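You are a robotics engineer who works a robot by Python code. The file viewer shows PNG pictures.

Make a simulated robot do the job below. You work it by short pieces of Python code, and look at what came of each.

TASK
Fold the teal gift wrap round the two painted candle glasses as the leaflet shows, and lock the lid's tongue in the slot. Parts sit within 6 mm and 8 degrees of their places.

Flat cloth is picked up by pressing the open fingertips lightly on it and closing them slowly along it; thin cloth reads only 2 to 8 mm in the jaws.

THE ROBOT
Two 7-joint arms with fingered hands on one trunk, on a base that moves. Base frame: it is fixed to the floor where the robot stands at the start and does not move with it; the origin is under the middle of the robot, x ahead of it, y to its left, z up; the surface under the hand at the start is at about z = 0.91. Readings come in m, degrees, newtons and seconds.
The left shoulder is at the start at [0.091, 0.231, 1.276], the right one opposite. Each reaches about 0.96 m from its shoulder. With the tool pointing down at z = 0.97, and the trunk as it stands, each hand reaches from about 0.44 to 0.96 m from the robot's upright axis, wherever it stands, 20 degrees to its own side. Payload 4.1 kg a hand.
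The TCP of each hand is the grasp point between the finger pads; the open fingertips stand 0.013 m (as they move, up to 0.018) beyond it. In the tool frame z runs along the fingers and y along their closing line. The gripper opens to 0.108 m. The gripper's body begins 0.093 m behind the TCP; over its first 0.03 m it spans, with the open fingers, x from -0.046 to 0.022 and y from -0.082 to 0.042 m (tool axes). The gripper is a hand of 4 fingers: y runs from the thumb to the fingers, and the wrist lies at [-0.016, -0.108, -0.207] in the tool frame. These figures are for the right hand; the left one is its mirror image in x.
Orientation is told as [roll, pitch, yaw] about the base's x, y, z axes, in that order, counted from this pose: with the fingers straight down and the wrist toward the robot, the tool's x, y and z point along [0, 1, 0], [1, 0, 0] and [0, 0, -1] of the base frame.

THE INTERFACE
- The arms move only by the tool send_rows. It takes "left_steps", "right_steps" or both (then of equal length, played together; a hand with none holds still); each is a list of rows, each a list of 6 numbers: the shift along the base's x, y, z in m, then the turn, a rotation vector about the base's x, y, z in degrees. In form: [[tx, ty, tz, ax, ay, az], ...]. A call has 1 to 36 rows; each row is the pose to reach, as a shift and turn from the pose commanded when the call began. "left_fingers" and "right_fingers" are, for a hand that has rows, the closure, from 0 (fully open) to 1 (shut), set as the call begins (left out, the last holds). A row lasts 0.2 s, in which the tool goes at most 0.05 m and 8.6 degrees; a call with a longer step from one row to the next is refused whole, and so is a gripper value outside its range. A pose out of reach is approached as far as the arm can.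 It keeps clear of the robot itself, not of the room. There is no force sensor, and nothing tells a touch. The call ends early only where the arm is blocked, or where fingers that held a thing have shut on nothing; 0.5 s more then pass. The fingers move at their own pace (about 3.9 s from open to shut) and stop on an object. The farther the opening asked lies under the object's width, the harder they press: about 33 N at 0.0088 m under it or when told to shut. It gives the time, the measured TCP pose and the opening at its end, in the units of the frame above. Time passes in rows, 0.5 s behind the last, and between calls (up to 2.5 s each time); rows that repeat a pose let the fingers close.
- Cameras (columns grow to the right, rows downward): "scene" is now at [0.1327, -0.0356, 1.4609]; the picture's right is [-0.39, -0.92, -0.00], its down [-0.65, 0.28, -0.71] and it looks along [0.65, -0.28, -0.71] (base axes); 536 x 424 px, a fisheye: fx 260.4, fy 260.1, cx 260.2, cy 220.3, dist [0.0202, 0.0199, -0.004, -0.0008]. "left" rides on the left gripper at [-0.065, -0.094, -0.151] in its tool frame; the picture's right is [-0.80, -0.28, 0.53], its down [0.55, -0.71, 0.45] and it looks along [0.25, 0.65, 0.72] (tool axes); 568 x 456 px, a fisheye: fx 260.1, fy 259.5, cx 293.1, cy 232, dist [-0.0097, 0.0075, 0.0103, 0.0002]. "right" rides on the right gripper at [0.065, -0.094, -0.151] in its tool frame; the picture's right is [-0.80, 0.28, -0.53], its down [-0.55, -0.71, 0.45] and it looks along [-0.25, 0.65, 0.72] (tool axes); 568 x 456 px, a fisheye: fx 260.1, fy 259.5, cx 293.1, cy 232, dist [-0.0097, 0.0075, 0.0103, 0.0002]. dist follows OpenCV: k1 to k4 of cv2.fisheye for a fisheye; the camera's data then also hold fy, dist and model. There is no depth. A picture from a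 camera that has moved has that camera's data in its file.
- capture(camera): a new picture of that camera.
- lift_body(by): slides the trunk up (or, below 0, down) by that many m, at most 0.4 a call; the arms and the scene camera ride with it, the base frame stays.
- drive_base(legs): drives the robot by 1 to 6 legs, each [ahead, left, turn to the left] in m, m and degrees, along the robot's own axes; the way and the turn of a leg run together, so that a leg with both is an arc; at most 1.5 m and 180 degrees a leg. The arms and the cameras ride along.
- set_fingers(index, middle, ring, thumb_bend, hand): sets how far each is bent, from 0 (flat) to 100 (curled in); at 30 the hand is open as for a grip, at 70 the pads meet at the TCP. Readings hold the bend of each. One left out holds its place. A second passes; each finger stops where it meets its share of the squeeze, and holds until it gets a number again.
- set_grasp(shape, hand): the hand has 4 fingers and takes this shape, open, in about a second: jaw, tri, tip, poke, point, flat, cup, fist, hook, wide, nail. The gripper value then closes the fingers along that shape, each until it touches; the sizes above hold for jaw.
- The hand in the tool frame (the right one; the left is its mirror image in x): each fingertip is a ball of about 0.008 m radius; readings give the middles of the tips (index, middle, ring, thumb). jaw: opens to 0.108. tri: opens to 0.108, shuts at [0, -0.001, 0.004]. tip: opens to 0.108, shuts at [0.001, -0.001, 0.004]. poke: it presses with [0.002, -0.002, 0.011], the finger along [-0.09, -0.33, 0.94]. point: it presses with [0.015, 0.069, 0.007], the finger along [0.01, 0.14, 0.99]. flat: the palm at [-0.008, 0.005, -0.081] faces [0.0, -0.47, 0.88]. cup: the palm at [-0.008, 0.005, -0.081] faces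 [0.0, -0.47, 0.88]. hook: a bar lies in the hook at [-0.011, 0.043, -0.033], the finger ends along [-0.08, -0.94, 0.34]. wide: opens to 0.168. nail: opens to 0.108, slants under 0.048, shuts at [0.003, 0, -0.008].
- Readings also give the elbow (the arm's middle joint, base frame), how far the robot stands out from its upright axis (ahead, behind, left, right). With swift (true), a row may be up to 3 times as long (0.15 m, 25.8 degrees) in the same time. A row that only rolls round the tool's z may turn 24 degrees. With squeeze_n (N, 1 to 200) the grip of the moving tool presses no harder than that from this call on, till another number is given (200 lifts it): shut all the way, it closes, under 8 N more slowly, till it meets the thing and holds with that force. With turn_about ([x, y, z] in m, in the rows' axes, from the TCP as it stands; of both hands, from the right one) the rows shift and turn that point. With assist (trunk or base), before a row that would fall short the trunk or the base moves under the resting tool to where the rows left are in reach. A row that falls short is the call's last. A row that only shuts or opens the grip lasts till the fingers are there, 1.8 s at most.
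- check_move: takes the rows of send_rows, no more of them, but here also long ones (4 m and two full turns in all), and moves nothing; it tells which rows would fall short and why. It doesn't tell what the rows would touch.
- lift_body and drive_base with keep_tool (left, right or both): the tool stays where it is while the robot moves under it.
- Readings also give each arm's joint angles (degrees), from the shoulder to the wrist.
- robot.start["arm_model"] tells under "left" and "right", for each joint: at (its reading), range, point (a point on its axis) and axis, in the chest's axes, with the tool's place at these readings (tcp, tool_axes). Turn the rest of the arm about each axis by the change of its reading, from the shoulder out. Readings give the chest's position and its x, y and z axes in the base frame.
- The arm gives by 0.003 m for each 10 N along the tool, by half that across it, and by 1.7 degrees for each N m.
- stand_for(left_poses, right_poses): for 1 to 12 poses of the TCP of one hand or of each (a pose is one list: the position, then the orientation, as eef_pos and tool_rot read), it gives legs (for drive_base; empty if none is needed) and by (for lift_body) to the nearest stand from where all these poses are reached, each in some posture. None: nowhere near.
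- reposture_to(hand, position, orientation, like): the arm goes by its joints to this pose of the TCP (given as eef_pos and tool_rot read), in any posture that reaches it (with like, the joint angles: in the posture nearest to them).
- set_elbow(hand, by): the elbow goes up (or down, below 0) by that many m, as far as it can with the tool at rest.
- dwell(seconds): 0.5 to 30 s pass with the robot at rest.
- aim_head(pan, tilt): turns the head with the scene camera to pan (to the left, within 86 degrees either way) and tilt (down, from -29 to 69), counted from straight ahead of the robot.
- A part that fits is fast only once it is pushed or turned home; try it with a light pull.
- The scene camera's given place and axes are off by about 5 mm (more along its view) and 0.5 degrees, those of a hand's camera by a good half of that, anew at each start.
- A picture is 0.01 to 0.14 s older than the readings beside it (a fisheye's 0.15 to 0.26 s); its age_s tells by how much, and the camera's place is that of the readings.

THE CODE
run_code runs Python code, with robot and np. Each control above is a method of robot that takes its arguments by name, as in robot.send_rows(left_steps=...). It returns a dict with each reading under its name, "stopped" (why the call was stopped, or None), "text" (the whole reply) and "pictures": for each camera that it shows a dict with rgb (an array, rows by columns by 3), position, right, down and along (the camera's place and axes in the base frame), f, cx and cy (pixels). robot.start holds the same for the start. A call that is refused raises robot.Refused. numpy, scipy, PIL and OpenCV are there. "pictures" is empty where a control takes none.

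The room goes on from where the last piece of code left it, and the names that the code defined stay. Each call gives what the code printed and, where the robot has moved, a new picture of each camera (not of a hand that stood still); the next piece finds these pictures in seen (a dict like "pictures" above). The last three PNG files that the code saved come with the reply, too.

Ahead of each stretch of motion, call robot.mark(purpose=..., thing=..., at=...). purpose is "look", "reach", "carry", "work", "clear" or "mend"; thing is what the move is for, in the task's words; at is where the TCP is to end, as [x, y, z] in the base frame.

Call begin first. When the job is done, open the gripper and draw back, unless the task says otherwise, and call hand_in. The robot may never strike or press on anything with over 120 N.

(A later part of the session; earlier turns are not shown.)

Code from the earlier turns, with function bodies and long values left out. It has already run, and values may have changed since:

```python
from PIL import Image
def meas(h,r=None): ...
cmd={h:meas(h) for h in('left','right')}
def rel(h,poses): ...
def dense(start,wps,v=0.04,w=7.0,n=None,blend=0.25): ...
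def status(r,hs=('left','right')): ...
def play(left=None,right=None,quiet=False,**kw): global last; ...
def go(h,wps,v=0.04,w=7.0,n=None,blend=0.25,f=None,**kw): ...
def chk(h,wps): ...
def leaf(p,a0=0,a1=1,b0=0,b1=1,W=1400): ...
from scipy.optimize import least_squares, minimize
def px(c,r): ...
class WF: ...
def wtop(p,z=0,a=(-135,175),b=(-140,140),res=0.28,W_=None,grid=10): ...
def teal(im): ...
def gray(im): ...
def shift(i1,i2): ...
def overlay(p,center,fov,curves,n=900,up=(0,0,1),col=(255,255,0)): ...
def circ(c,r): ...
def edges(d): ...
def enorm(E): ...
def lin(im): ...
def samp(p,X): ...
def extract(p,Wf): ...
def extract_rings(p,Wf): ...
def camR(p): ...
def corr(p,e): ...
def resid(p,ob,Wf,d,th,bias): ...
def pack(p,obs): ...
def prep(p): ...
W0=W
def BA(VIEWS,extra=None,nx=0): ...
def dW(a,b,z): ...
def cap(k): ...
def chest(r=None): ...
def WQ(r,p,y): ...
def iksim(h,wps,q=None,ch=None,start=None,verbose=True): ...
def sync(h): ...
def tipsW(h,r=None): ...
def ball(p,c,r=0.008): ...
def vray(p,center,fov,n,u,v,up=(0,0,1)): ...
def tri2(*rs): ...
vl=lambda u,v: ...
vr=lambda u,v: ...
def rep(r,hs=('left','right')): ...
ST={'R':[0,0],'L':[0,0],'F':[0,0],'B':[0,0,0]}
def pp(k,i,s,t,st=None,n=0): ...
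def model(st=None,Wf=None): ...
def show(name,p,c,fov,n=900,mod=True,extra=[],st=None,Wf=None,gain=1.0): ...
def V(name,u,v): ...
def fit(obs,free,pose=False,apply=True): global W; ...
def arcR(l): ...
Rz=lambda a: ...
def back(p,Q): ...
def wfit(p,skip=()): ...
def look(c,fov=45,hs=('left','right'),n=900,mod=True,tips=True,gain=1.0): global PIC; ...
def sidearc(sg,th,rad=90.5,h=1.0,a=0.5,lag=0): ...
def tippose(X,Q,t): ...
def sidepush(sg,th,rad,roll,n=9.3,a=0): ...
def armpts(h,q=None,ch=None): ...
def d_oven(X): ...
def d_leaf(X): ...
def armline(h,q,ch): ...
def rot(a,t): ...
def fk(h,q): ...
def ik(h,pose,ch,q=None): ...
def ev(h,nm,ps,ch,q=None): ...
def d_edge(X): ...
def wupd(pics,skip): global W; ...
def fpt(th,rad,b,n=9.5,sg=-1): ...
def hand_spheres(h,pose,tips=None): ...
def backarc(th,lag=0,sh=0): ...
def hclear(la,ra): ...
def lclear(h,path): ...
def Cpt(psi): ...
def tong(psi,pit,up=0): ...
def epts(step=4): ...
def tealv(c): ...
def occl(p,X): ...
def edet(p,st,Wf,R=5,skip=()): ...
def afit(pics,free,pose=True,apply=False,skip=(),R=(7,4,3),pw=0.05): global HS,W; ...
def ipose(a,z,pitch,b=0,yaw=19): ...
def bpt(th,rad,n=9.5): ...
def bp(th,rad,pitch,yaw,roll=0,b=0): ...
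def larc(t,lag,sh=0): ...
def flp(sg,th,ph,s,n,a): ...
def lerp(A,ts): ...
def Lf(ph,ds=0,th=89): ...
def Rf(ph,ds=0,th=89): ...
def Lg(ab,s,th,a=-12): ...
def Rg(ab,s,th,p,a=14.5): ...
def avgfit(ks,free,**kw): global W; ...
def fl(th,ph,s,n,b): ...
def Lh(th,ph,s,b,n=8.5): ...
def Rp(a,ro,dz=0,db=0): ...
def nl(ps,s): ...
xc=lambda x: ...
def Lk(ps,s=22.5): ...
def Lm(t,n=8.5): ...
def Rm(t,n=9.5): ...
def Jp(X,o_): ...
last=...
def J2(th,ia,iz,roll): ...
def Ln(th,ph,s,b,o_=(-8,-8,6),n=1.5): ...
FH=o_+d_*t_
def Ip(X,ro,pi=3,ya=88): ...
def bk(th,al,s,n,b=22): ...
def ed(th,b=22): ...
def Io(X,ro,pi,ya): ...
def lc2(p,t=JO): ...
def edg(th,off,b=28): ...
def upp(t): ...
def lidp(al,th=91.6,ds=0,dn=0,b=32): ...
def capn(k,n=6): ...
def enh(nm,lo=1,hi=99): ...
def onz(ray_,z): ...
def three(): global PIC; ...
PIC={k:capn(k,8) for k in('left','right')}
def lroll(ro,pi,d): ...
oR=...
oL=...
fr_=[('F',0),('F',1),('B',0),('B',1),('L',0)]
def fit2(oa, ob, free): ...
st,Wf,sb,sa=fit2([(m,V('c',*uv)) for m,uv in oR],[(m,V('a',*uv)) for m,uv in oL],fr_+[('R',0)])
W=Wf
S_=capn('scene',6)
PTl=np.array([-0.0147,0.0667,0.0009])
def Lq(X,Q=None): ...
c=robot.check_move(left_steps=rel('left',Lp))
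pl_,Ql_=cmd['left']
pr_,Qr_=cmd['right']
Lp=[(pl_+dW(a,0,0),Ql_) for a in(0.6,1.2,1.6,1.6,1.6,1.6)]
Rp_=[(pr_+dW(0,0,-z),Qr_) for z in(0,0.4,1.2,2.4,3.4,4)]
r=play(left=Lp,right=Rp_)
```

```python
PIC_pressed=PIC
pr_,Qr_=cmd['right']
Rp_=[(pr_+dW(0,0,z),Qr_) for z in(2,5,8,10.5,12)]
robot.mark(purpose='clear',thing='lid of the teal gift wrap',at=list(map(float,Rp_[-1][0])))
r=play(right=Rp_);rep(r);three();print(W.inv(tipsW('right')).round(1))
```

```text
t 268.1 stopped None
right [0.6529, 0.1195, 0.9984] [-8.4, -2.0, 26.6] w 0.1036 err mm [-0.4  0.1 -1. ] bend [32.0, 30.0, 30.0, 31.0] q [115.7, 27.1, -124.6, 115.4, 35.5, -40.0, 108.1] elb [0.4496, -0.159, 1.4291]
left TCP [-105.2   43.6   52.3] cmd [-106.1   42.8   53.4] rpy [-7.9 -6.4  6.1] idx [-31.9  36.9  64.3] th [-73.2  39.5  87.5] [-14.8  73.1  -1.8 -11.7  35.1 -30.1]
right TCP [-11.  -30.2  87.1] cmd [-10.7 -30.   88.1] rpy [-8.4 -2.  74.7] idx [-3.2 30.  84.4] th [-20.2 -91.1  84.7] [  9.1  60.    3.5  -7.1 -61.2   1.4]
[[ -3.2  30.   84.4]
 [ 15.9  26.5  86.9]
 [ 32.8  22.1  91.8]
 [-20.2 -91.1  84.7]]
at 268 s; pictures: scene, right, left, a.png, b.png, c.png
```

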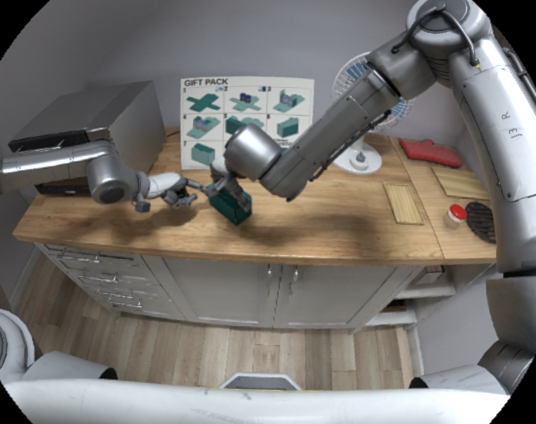

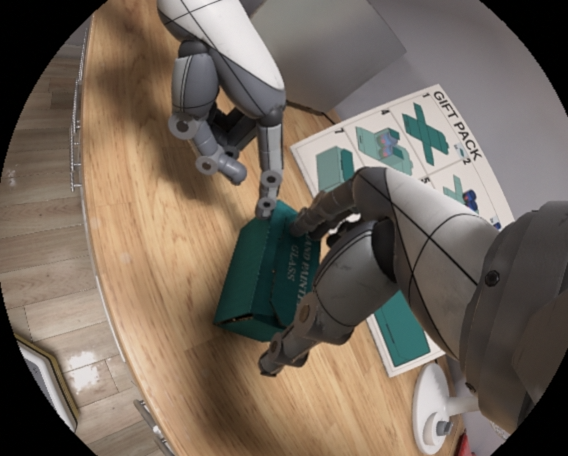

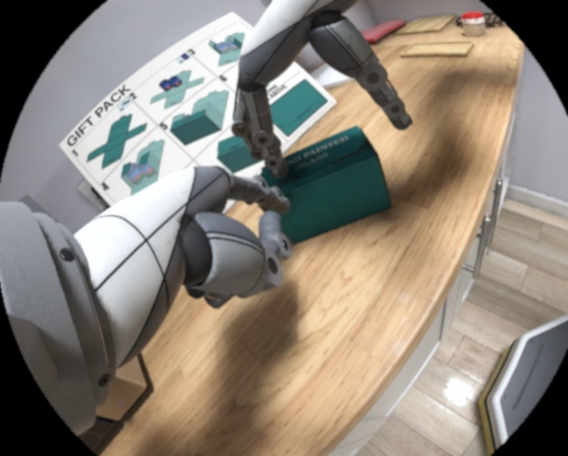

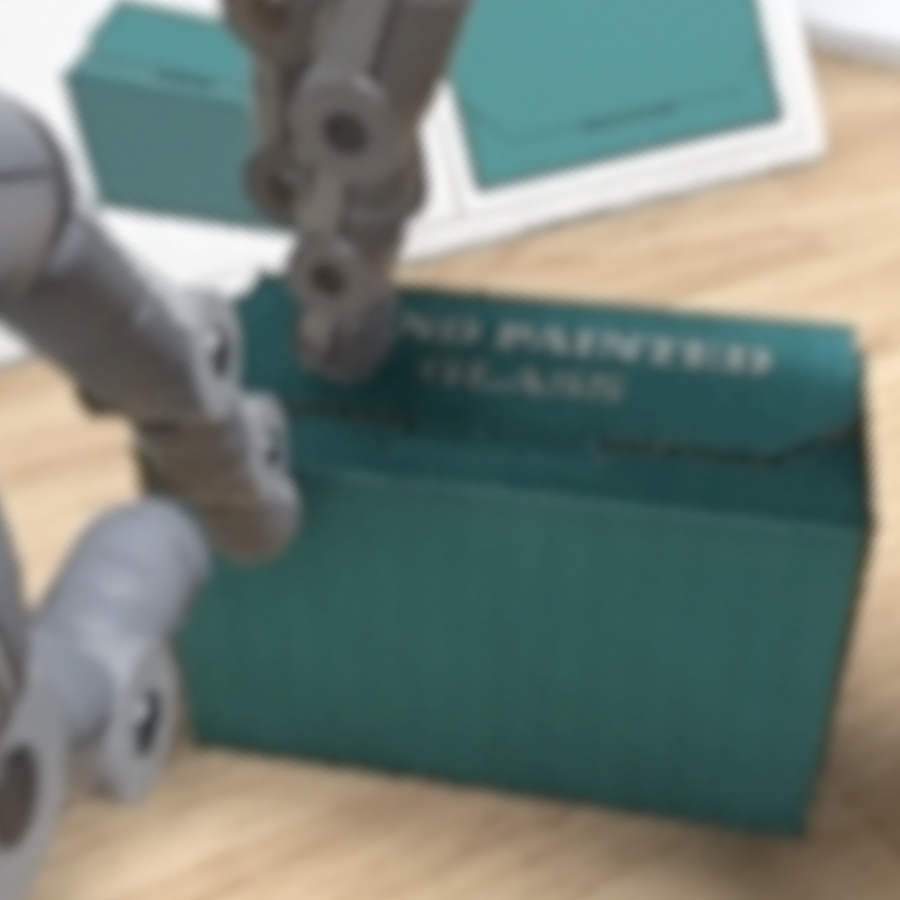

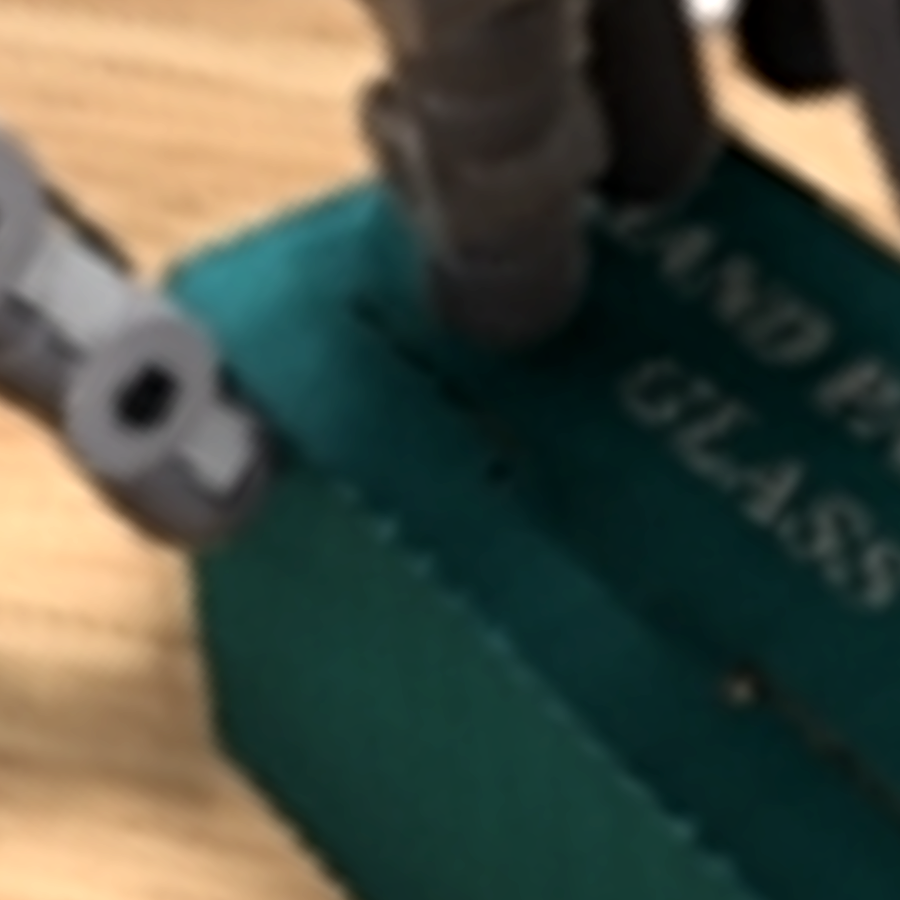

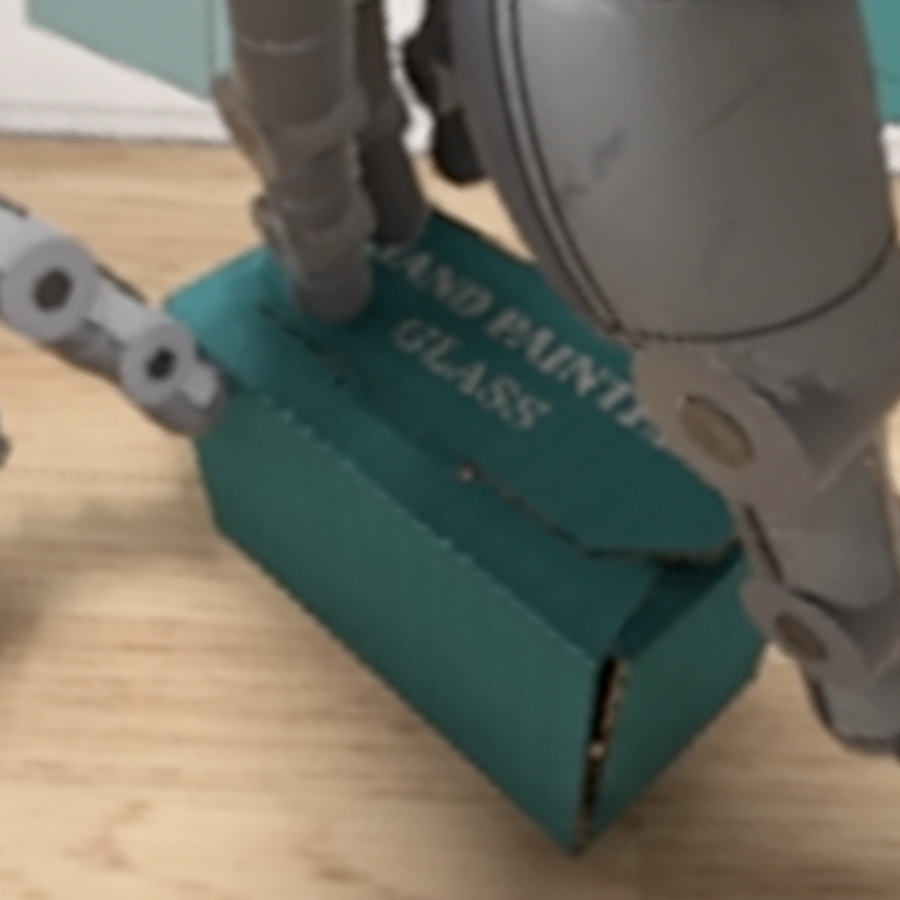

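```python
pl_,Ql_=cmd['left'];pr_,Qr_=cmd['right']
Lp=dense(cmd['left'],[(pl_+dW(-22,0,2),Ql_),(pl_+dW(-65,12,55),Ql_)],n=8,blend=0.06)
Rp_=dense(cmd['right'],[(pr_+dW(0,0,25),Qr_),(pr_+dW(25,-40,85),WQ(0,-2,72))],n=8,blend=0.06)
c=robot.check_move(left_steps=rel('left',Lp),right_steps=rel('right',Rp_));print(c['text'][:40],hclear(Lp,Rp_))
ch=chest();ql=ev('left','end',Lp[-1],ch,last['left_joint angles']);qr=ev('right','end',Rp_[-1],ch,last['right_joint angles'])
fan=np.linalg.norm(armline('right',qr,ch)[0]-FH,axis=1).min();ovn=d_oven(armline('left',ql,ch)[0]).min();print(fan,ovn)
if 'every row' in c['text'] and fan>0.25 and ovn>0.12:
    robot.mark(purpose='clear',thing='teal gift wrap',at=list(map(float,Rp_[-1][0])))
    r=play(left=Lp,right=Rp_);rep(r)
    PIC={k:capn(k,6) for k in('left','right','scene')}
    show('a',PIC['left'],(0,0,42),28,900,False,gain=1.4);show('b',PIC['right'],(3,0,45),27,900,False,gain=1.4);show('c',PIC['scene'],(3,0,38),13,900,False,gain=1.6)
```

```text
every row is in reach
left fingertips at [  5.  15.  33.  52.  71.  90. 103. 110.]
   l end            [  67.   92.  -78.  121.  -94.   29. -161.] e0.000 marg 11 oven 0.19 leaf 0.42 trunk 0.53 [0.39 0.69 1.32]
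   r end            [ 121.   42. -122.  122.   45.  -32.  100.] e0.000 marg 22 oven 0.44 leaf 0.38 trunk 0.46 [ 0.4  -0.23  1.48]
0.40904978054297825 0.19193097454244137
t 270.3 stopped None
left [0.6106, 0.2947, 1.0173] [-7.9, -6.4, -42.0] w 0.0 err mm [ 1.5 -0.7 -2.3] bend [27.0, 99.0, 100.0, 99.0] q [73.2, 92.6, -86.3, 121.3, -94.1, 25.4, -160.4] elb [0.3915, 0.6841, 1.3314]
right [0.64, 0.0744, 1.0826] [-0.2, -2.2, 24.4] w 0.105 err mm [-0.2  0.3 -1.8] bend [30.0, 30.0, 30.0, 31.0] q [122.7, 41.3, -124.8, 122.5, 42.2, -30.1, 103.9] elb [0.3973, -0.2286, 1.4895]
left TCP [-169.6   55.4  106. ] cmd [-171.1   54.8  108.4] rpy [-7.9 -6.4  6.1] idx [-100.8   47.8  116.1] th [-137.6   51.3  141.2] [-15.   68.3  -0.4 -11.7  35.1 -30.1]
right TCP [ 14.  -70.  171.3] cmd [ 14.3 -70.  173.1] rpy [-0.2 -2.2 72.5] idx [ 23.7  -8.8 170.3] th [   2.3 -130.4  167.6] [  9.2  61.2   3.4  -7.1 -61.2   1.4]
at 270 s; pictures: scene, right, left, a.png, b.png, c.png
```

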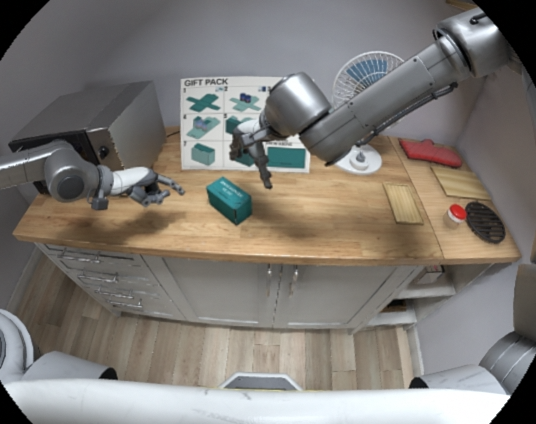

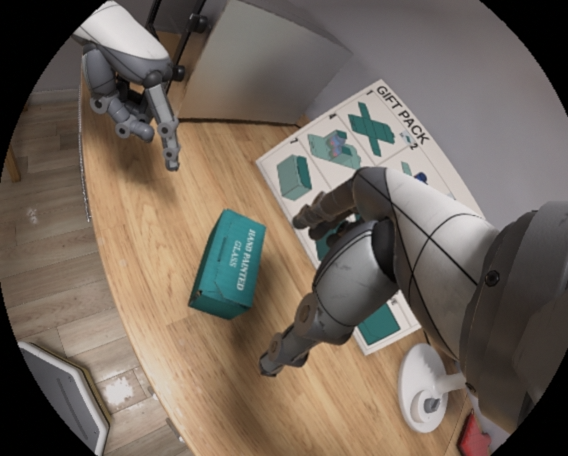

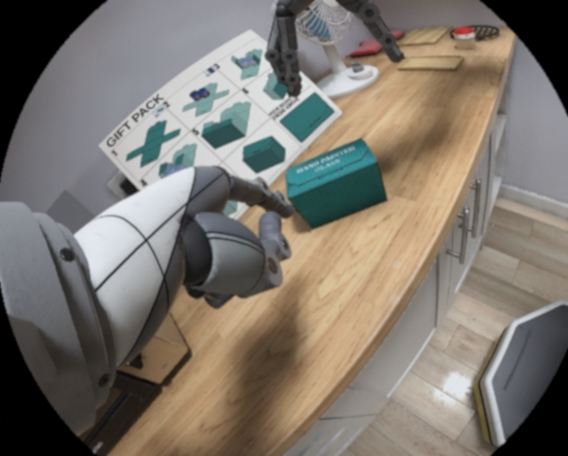

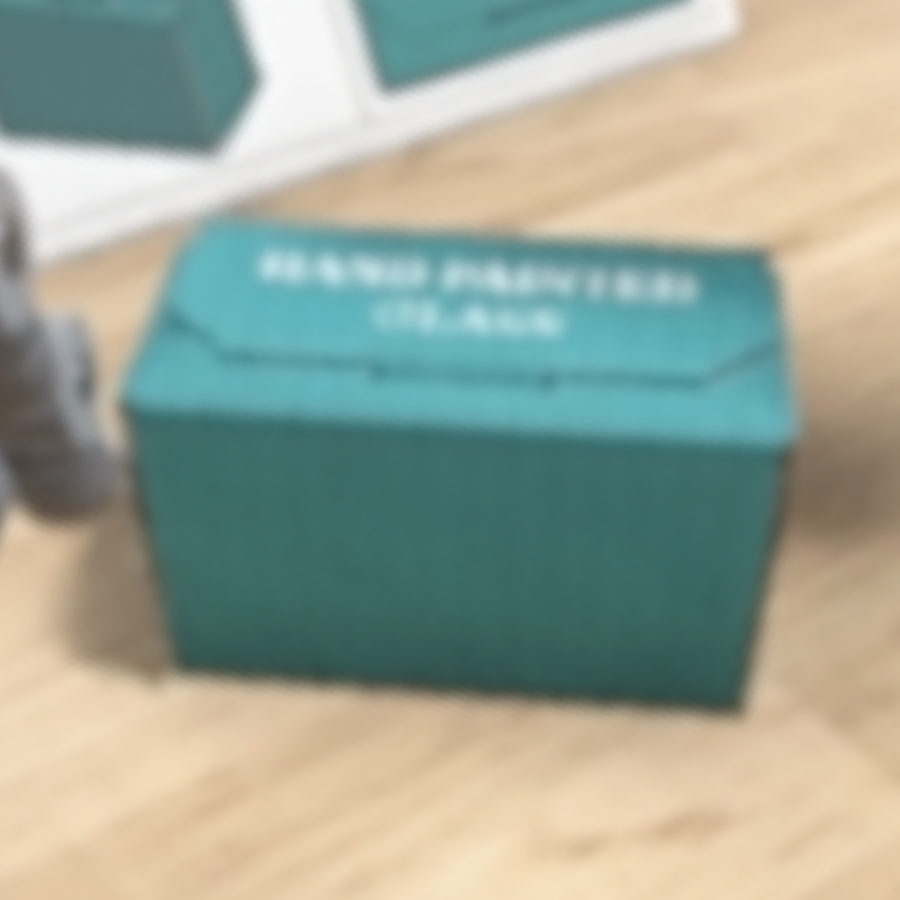

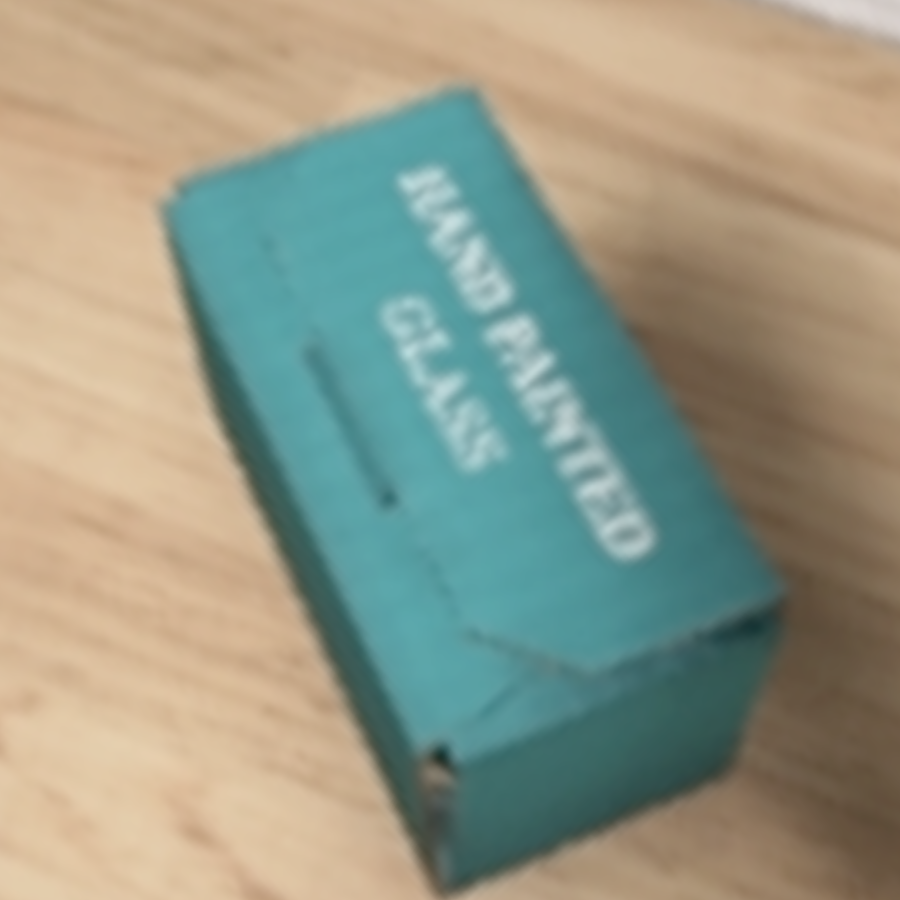

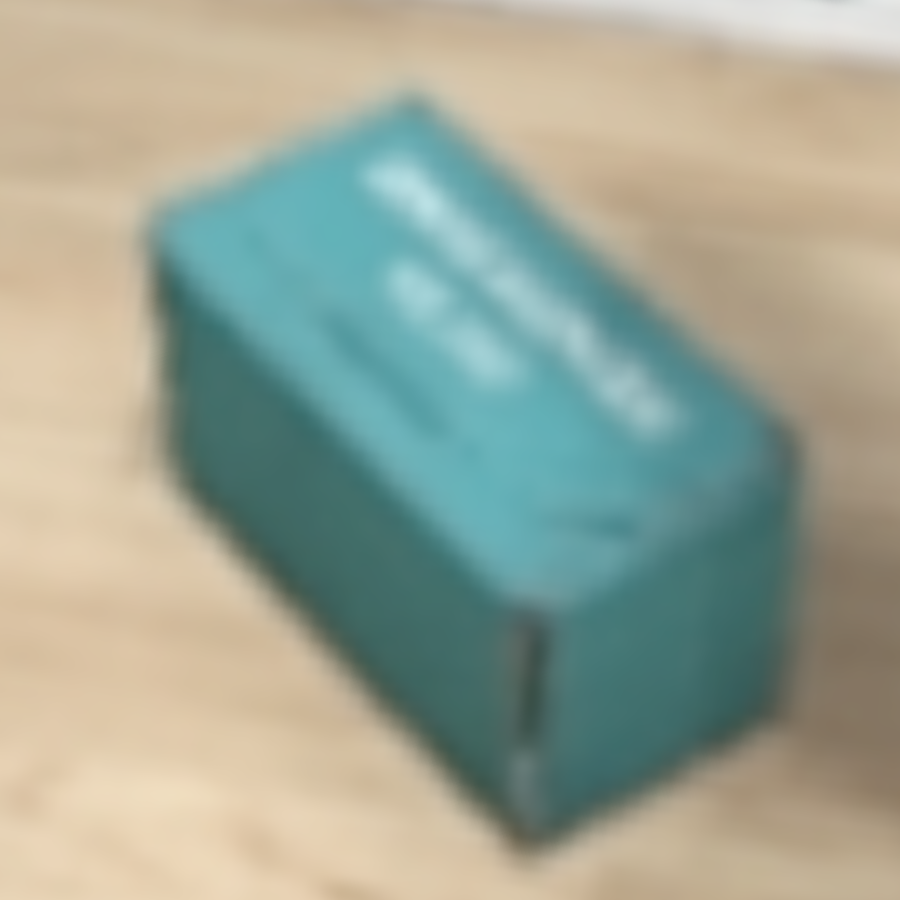

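```python
ST['B']=[91.6,88,90];ST['F']=[88,90]
oR=[(('F',0,68,56),(162,208)),(('F',0,68,-56),(417,757)),(('F',0,0,-56),(438,893)),(('B',1,45.4,-41.6),(468,633)),(('B',1,31.8,-56),(592,673)),(('B',1,0,-56),(787,590)),(('B',1,0,56),(472,86)),(('F',1,12.2,-16.3),(392,506)),(('F',1,12.2,16.3),(310,342)),(('R',0,65.5,-27.3),(455,763)),(('R',0,0,27.3),(735,768)),(('R',0,65.5,27.3),(782,615)),(('L',0,65.5,-27.3),(178,184))]
oL=[(('F',0,68,56),(127,408)),(('F',0,68,-56),(796,445)),(('F',0,0,56),(178,668)),(('F',0,0,-56),(745,711)),(('B',1,0,56),(205,217)),(('B',1,0,-56),(770,253)),(('B',1,45.4,41.6),(225,354)),(('B',1,45.4,-41.6),(707,383)),(('B',1,31.8,56),(165,314)),(('B',1,31.8,-56),(782,346)),(('F',1,10,16.3),(366,380)),(('F',1,10,-16.3),(555,391))]
st,Wf,sb,sa=fit2([(m,V('b',*uv)) for m,uv in oR],[(m,V('a',*uv)) for m,uv in oL],fr_+[('R',0)])
ST.update(st);W=Wf
print('lid edge',pp('B',1,45.4,0),'slot',pp('F',1,10,0),pp('F',1,14.4,0),'free',pp('F',1,28.3,0))
for k in('left','right'): afit([PIC[k]],[('F',0),('R',0),('L',0),('B',0)],True,False,R=(4,3,2))
print(W.c,W.yaw,W0.c,W0.yaw)
show('a',PIC['left'],(0,0,42),30,900,True,gain=1.4);show('b',PIC['right'],(0,0,40),30,900,True,gain=1.4)
s0=robot.start['pictures']['scene'];Image.fromarray(np.vstack([s0['rgb'],PIC['scene']['rgb']])).resize((804,1272),Image.LANCZOS).save('c.png')
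```

```text
{'F0': 86.9, 'F1': 85.8, 'B0': 92.1, 'B1': 89.5, 'L0': 86.2, 'R0': 88.9} [ 5.5 -1.  -5.4 -0.3  3.2 -0.3  2.5] [1.  0.6 1.1 0.3 0.5 0.9 0.1 0.9 0.6 1.3 1.6 0.7 0.7 1.  1.3 1.5 0.7 0.6 1.4 1.1 1.  0.9 0.6 0.4 0. ]
lid edge [-18.7098   0.      69.0897] slot [-23.0272   0.      68.8703] [-18.6627   0.      69.4283] free [-4.8749  0.     71.191 ]
{'F0': 81.2, 'R0': 88.7, 'L0': 85.1, 'B0': 109.2} [ 6.3 -2.4  0.4] mad 0.36 {'R0': 16, 'R1': 8, 'L0': 9, 'L1': 7, 'F0': 27, 'F1': 11, 'B0': 5, 'B1': 13}
{'F0': 88.1, 'R0': 88.5, 'L0': 78.1, 'B0': 91.4} [-1.  -0.1 -0.2] mad 0.54 {'R0': 26, 'R1': 7, 'L0': 16, 'L1': 8, 'F0': 17, 'F1': 6, 'B0': 16, 'B1': 10}
[0.6856 0.1268 0.9113] -53.44472284021754 [0.6724 0.1385 0.91  ] -40.64201658520747
at 270 s; pictures: a.png, b.png, c.png
```

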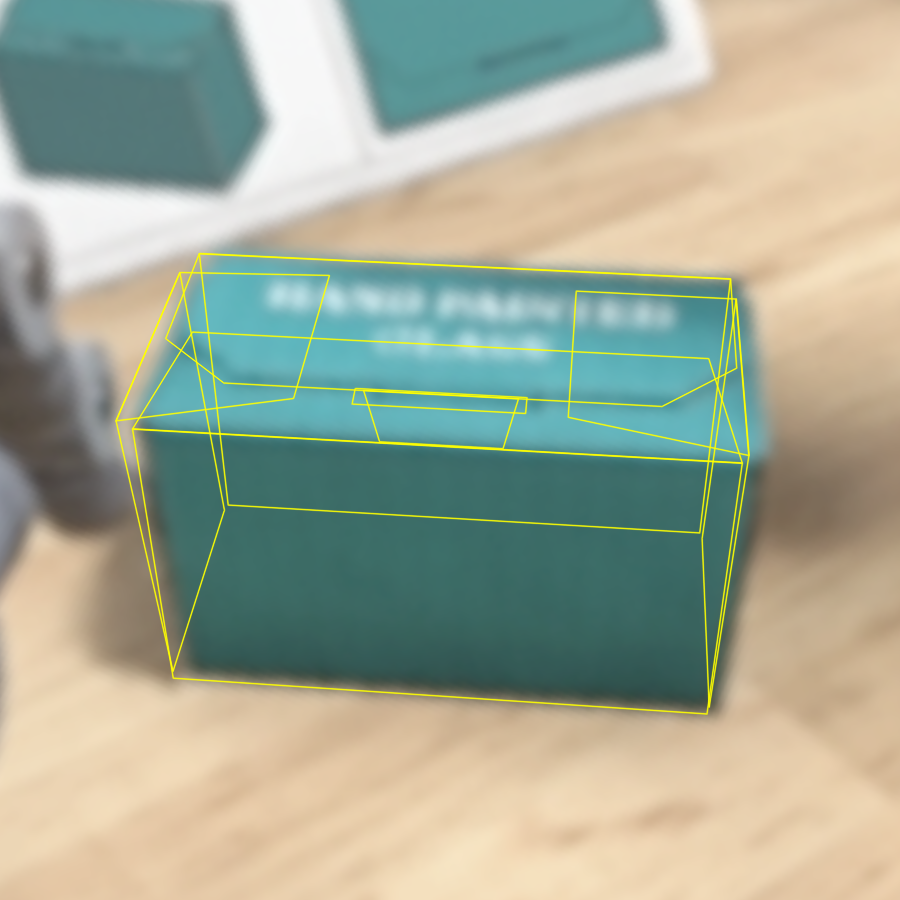

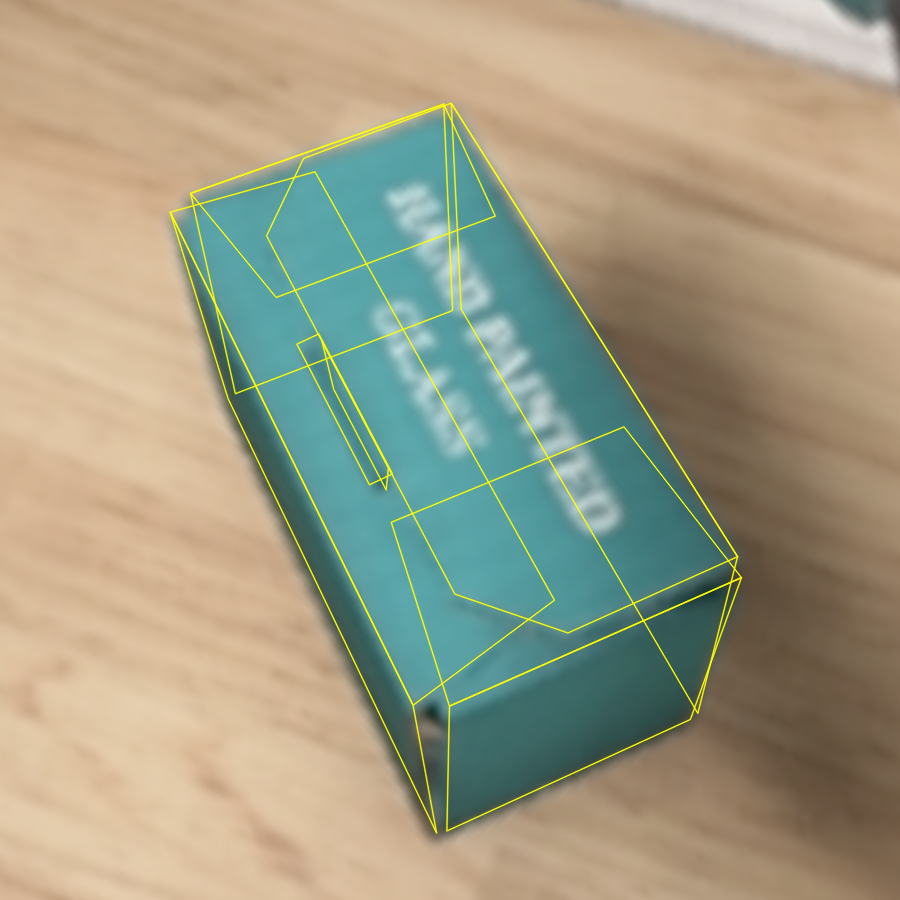

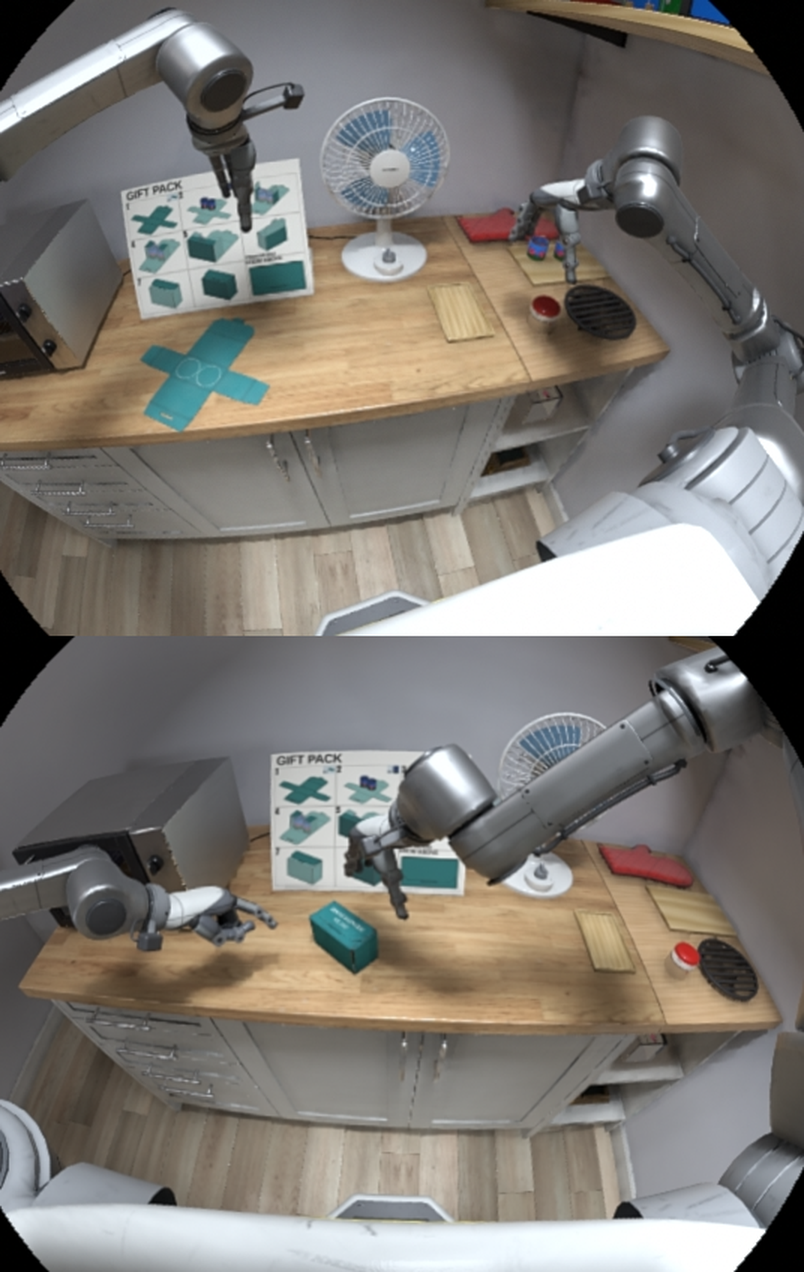

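```python
robot.mark(purpose='clear',thing='teal gift wrap',at=list(map(float,cmd['left'][0])))
r=robot.set_grasp(shape='jaw',hand='left');last=r;status(r)
PIC={k:capn(k,6) for k in('left','right')}
pL=dict(PIC['left']);pL['position']=np.array(pL['position'])+sb
ST['L'][0]=90;ST['R'][0]=90
show('a',pL,(0,0,42),27,900,True,gain=1.4);show('b',PIC['right'],(0,0,40),30,900,False,gain=1.4)
```

```text
t 271.2 stopped None
left [0.6105, 0.2946, 1.0172] [-7.9, -6.4, -42.0] w 0.1023 err mm [ 1.4 -0.8 -2.4] bend [30.0, 33.0, 39.0, 31.0] q [73.2, 92.6, -86.3, 121.3, -94.1, 25.4, -160.4] elb [0.3915, 0.6841, 1.3314]
right [0.6398, 0.0744, 1.0826] [-0.2, -2.2, 24.4] w 0.105 err mm [-0.4  0.3 -1.8] bend [30.0, 30.0, 30.0, 31.0] q [122.7, 41.2, -124.8, 122.5, 42.2, -30.1, 104.0] elb [0.3973, -0.2286, 1.4895]
at 271 s; pictures: scene, left, a.png, b.png
```

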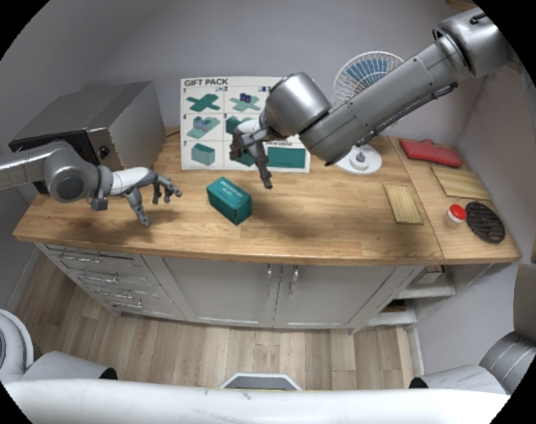

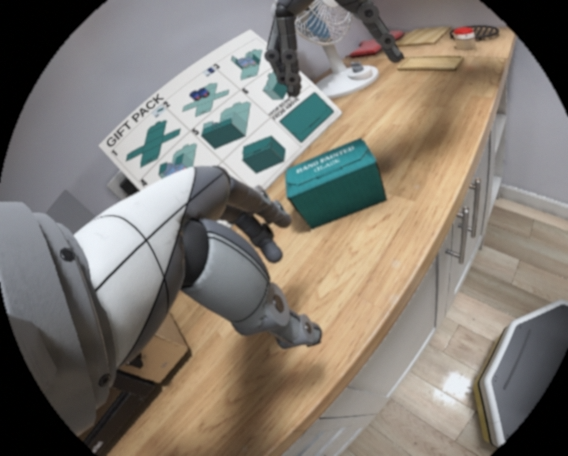

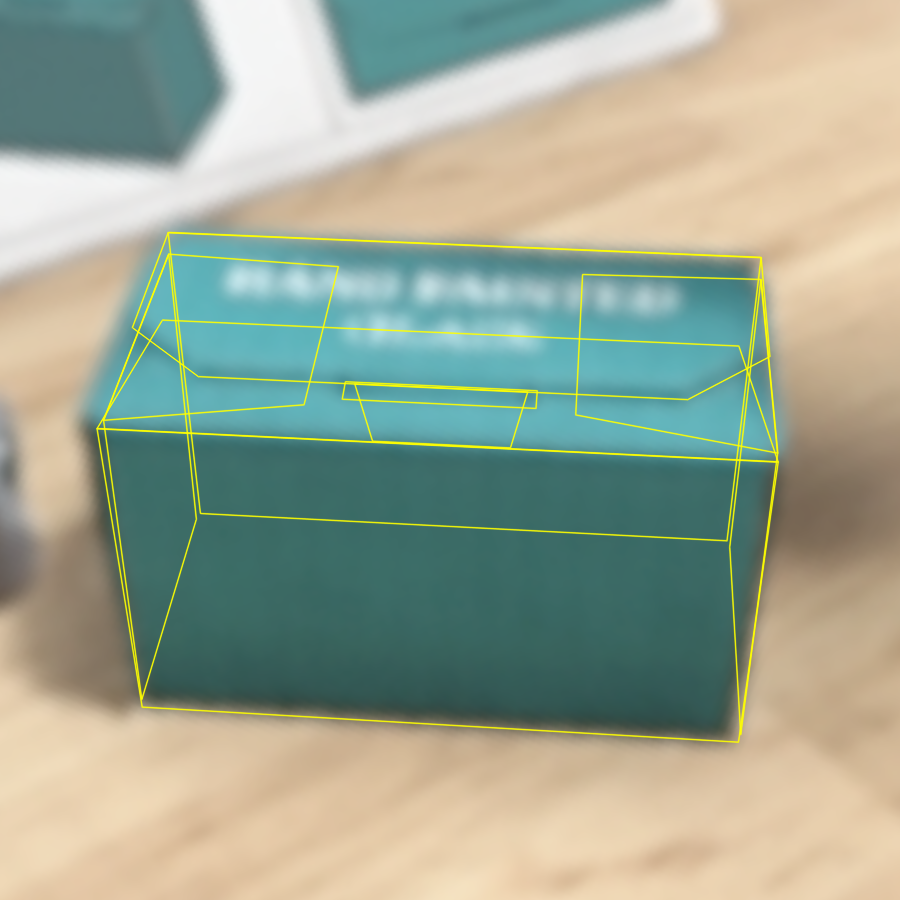

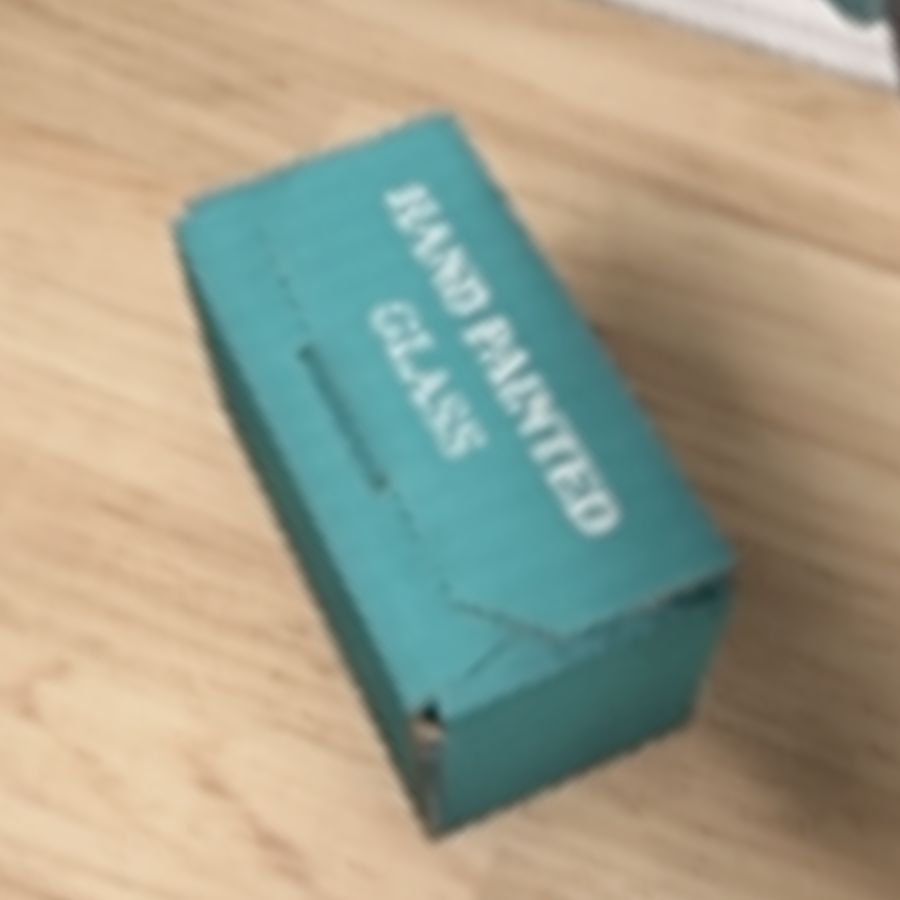

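Request:
hand_in()

```text
Handed in.
```

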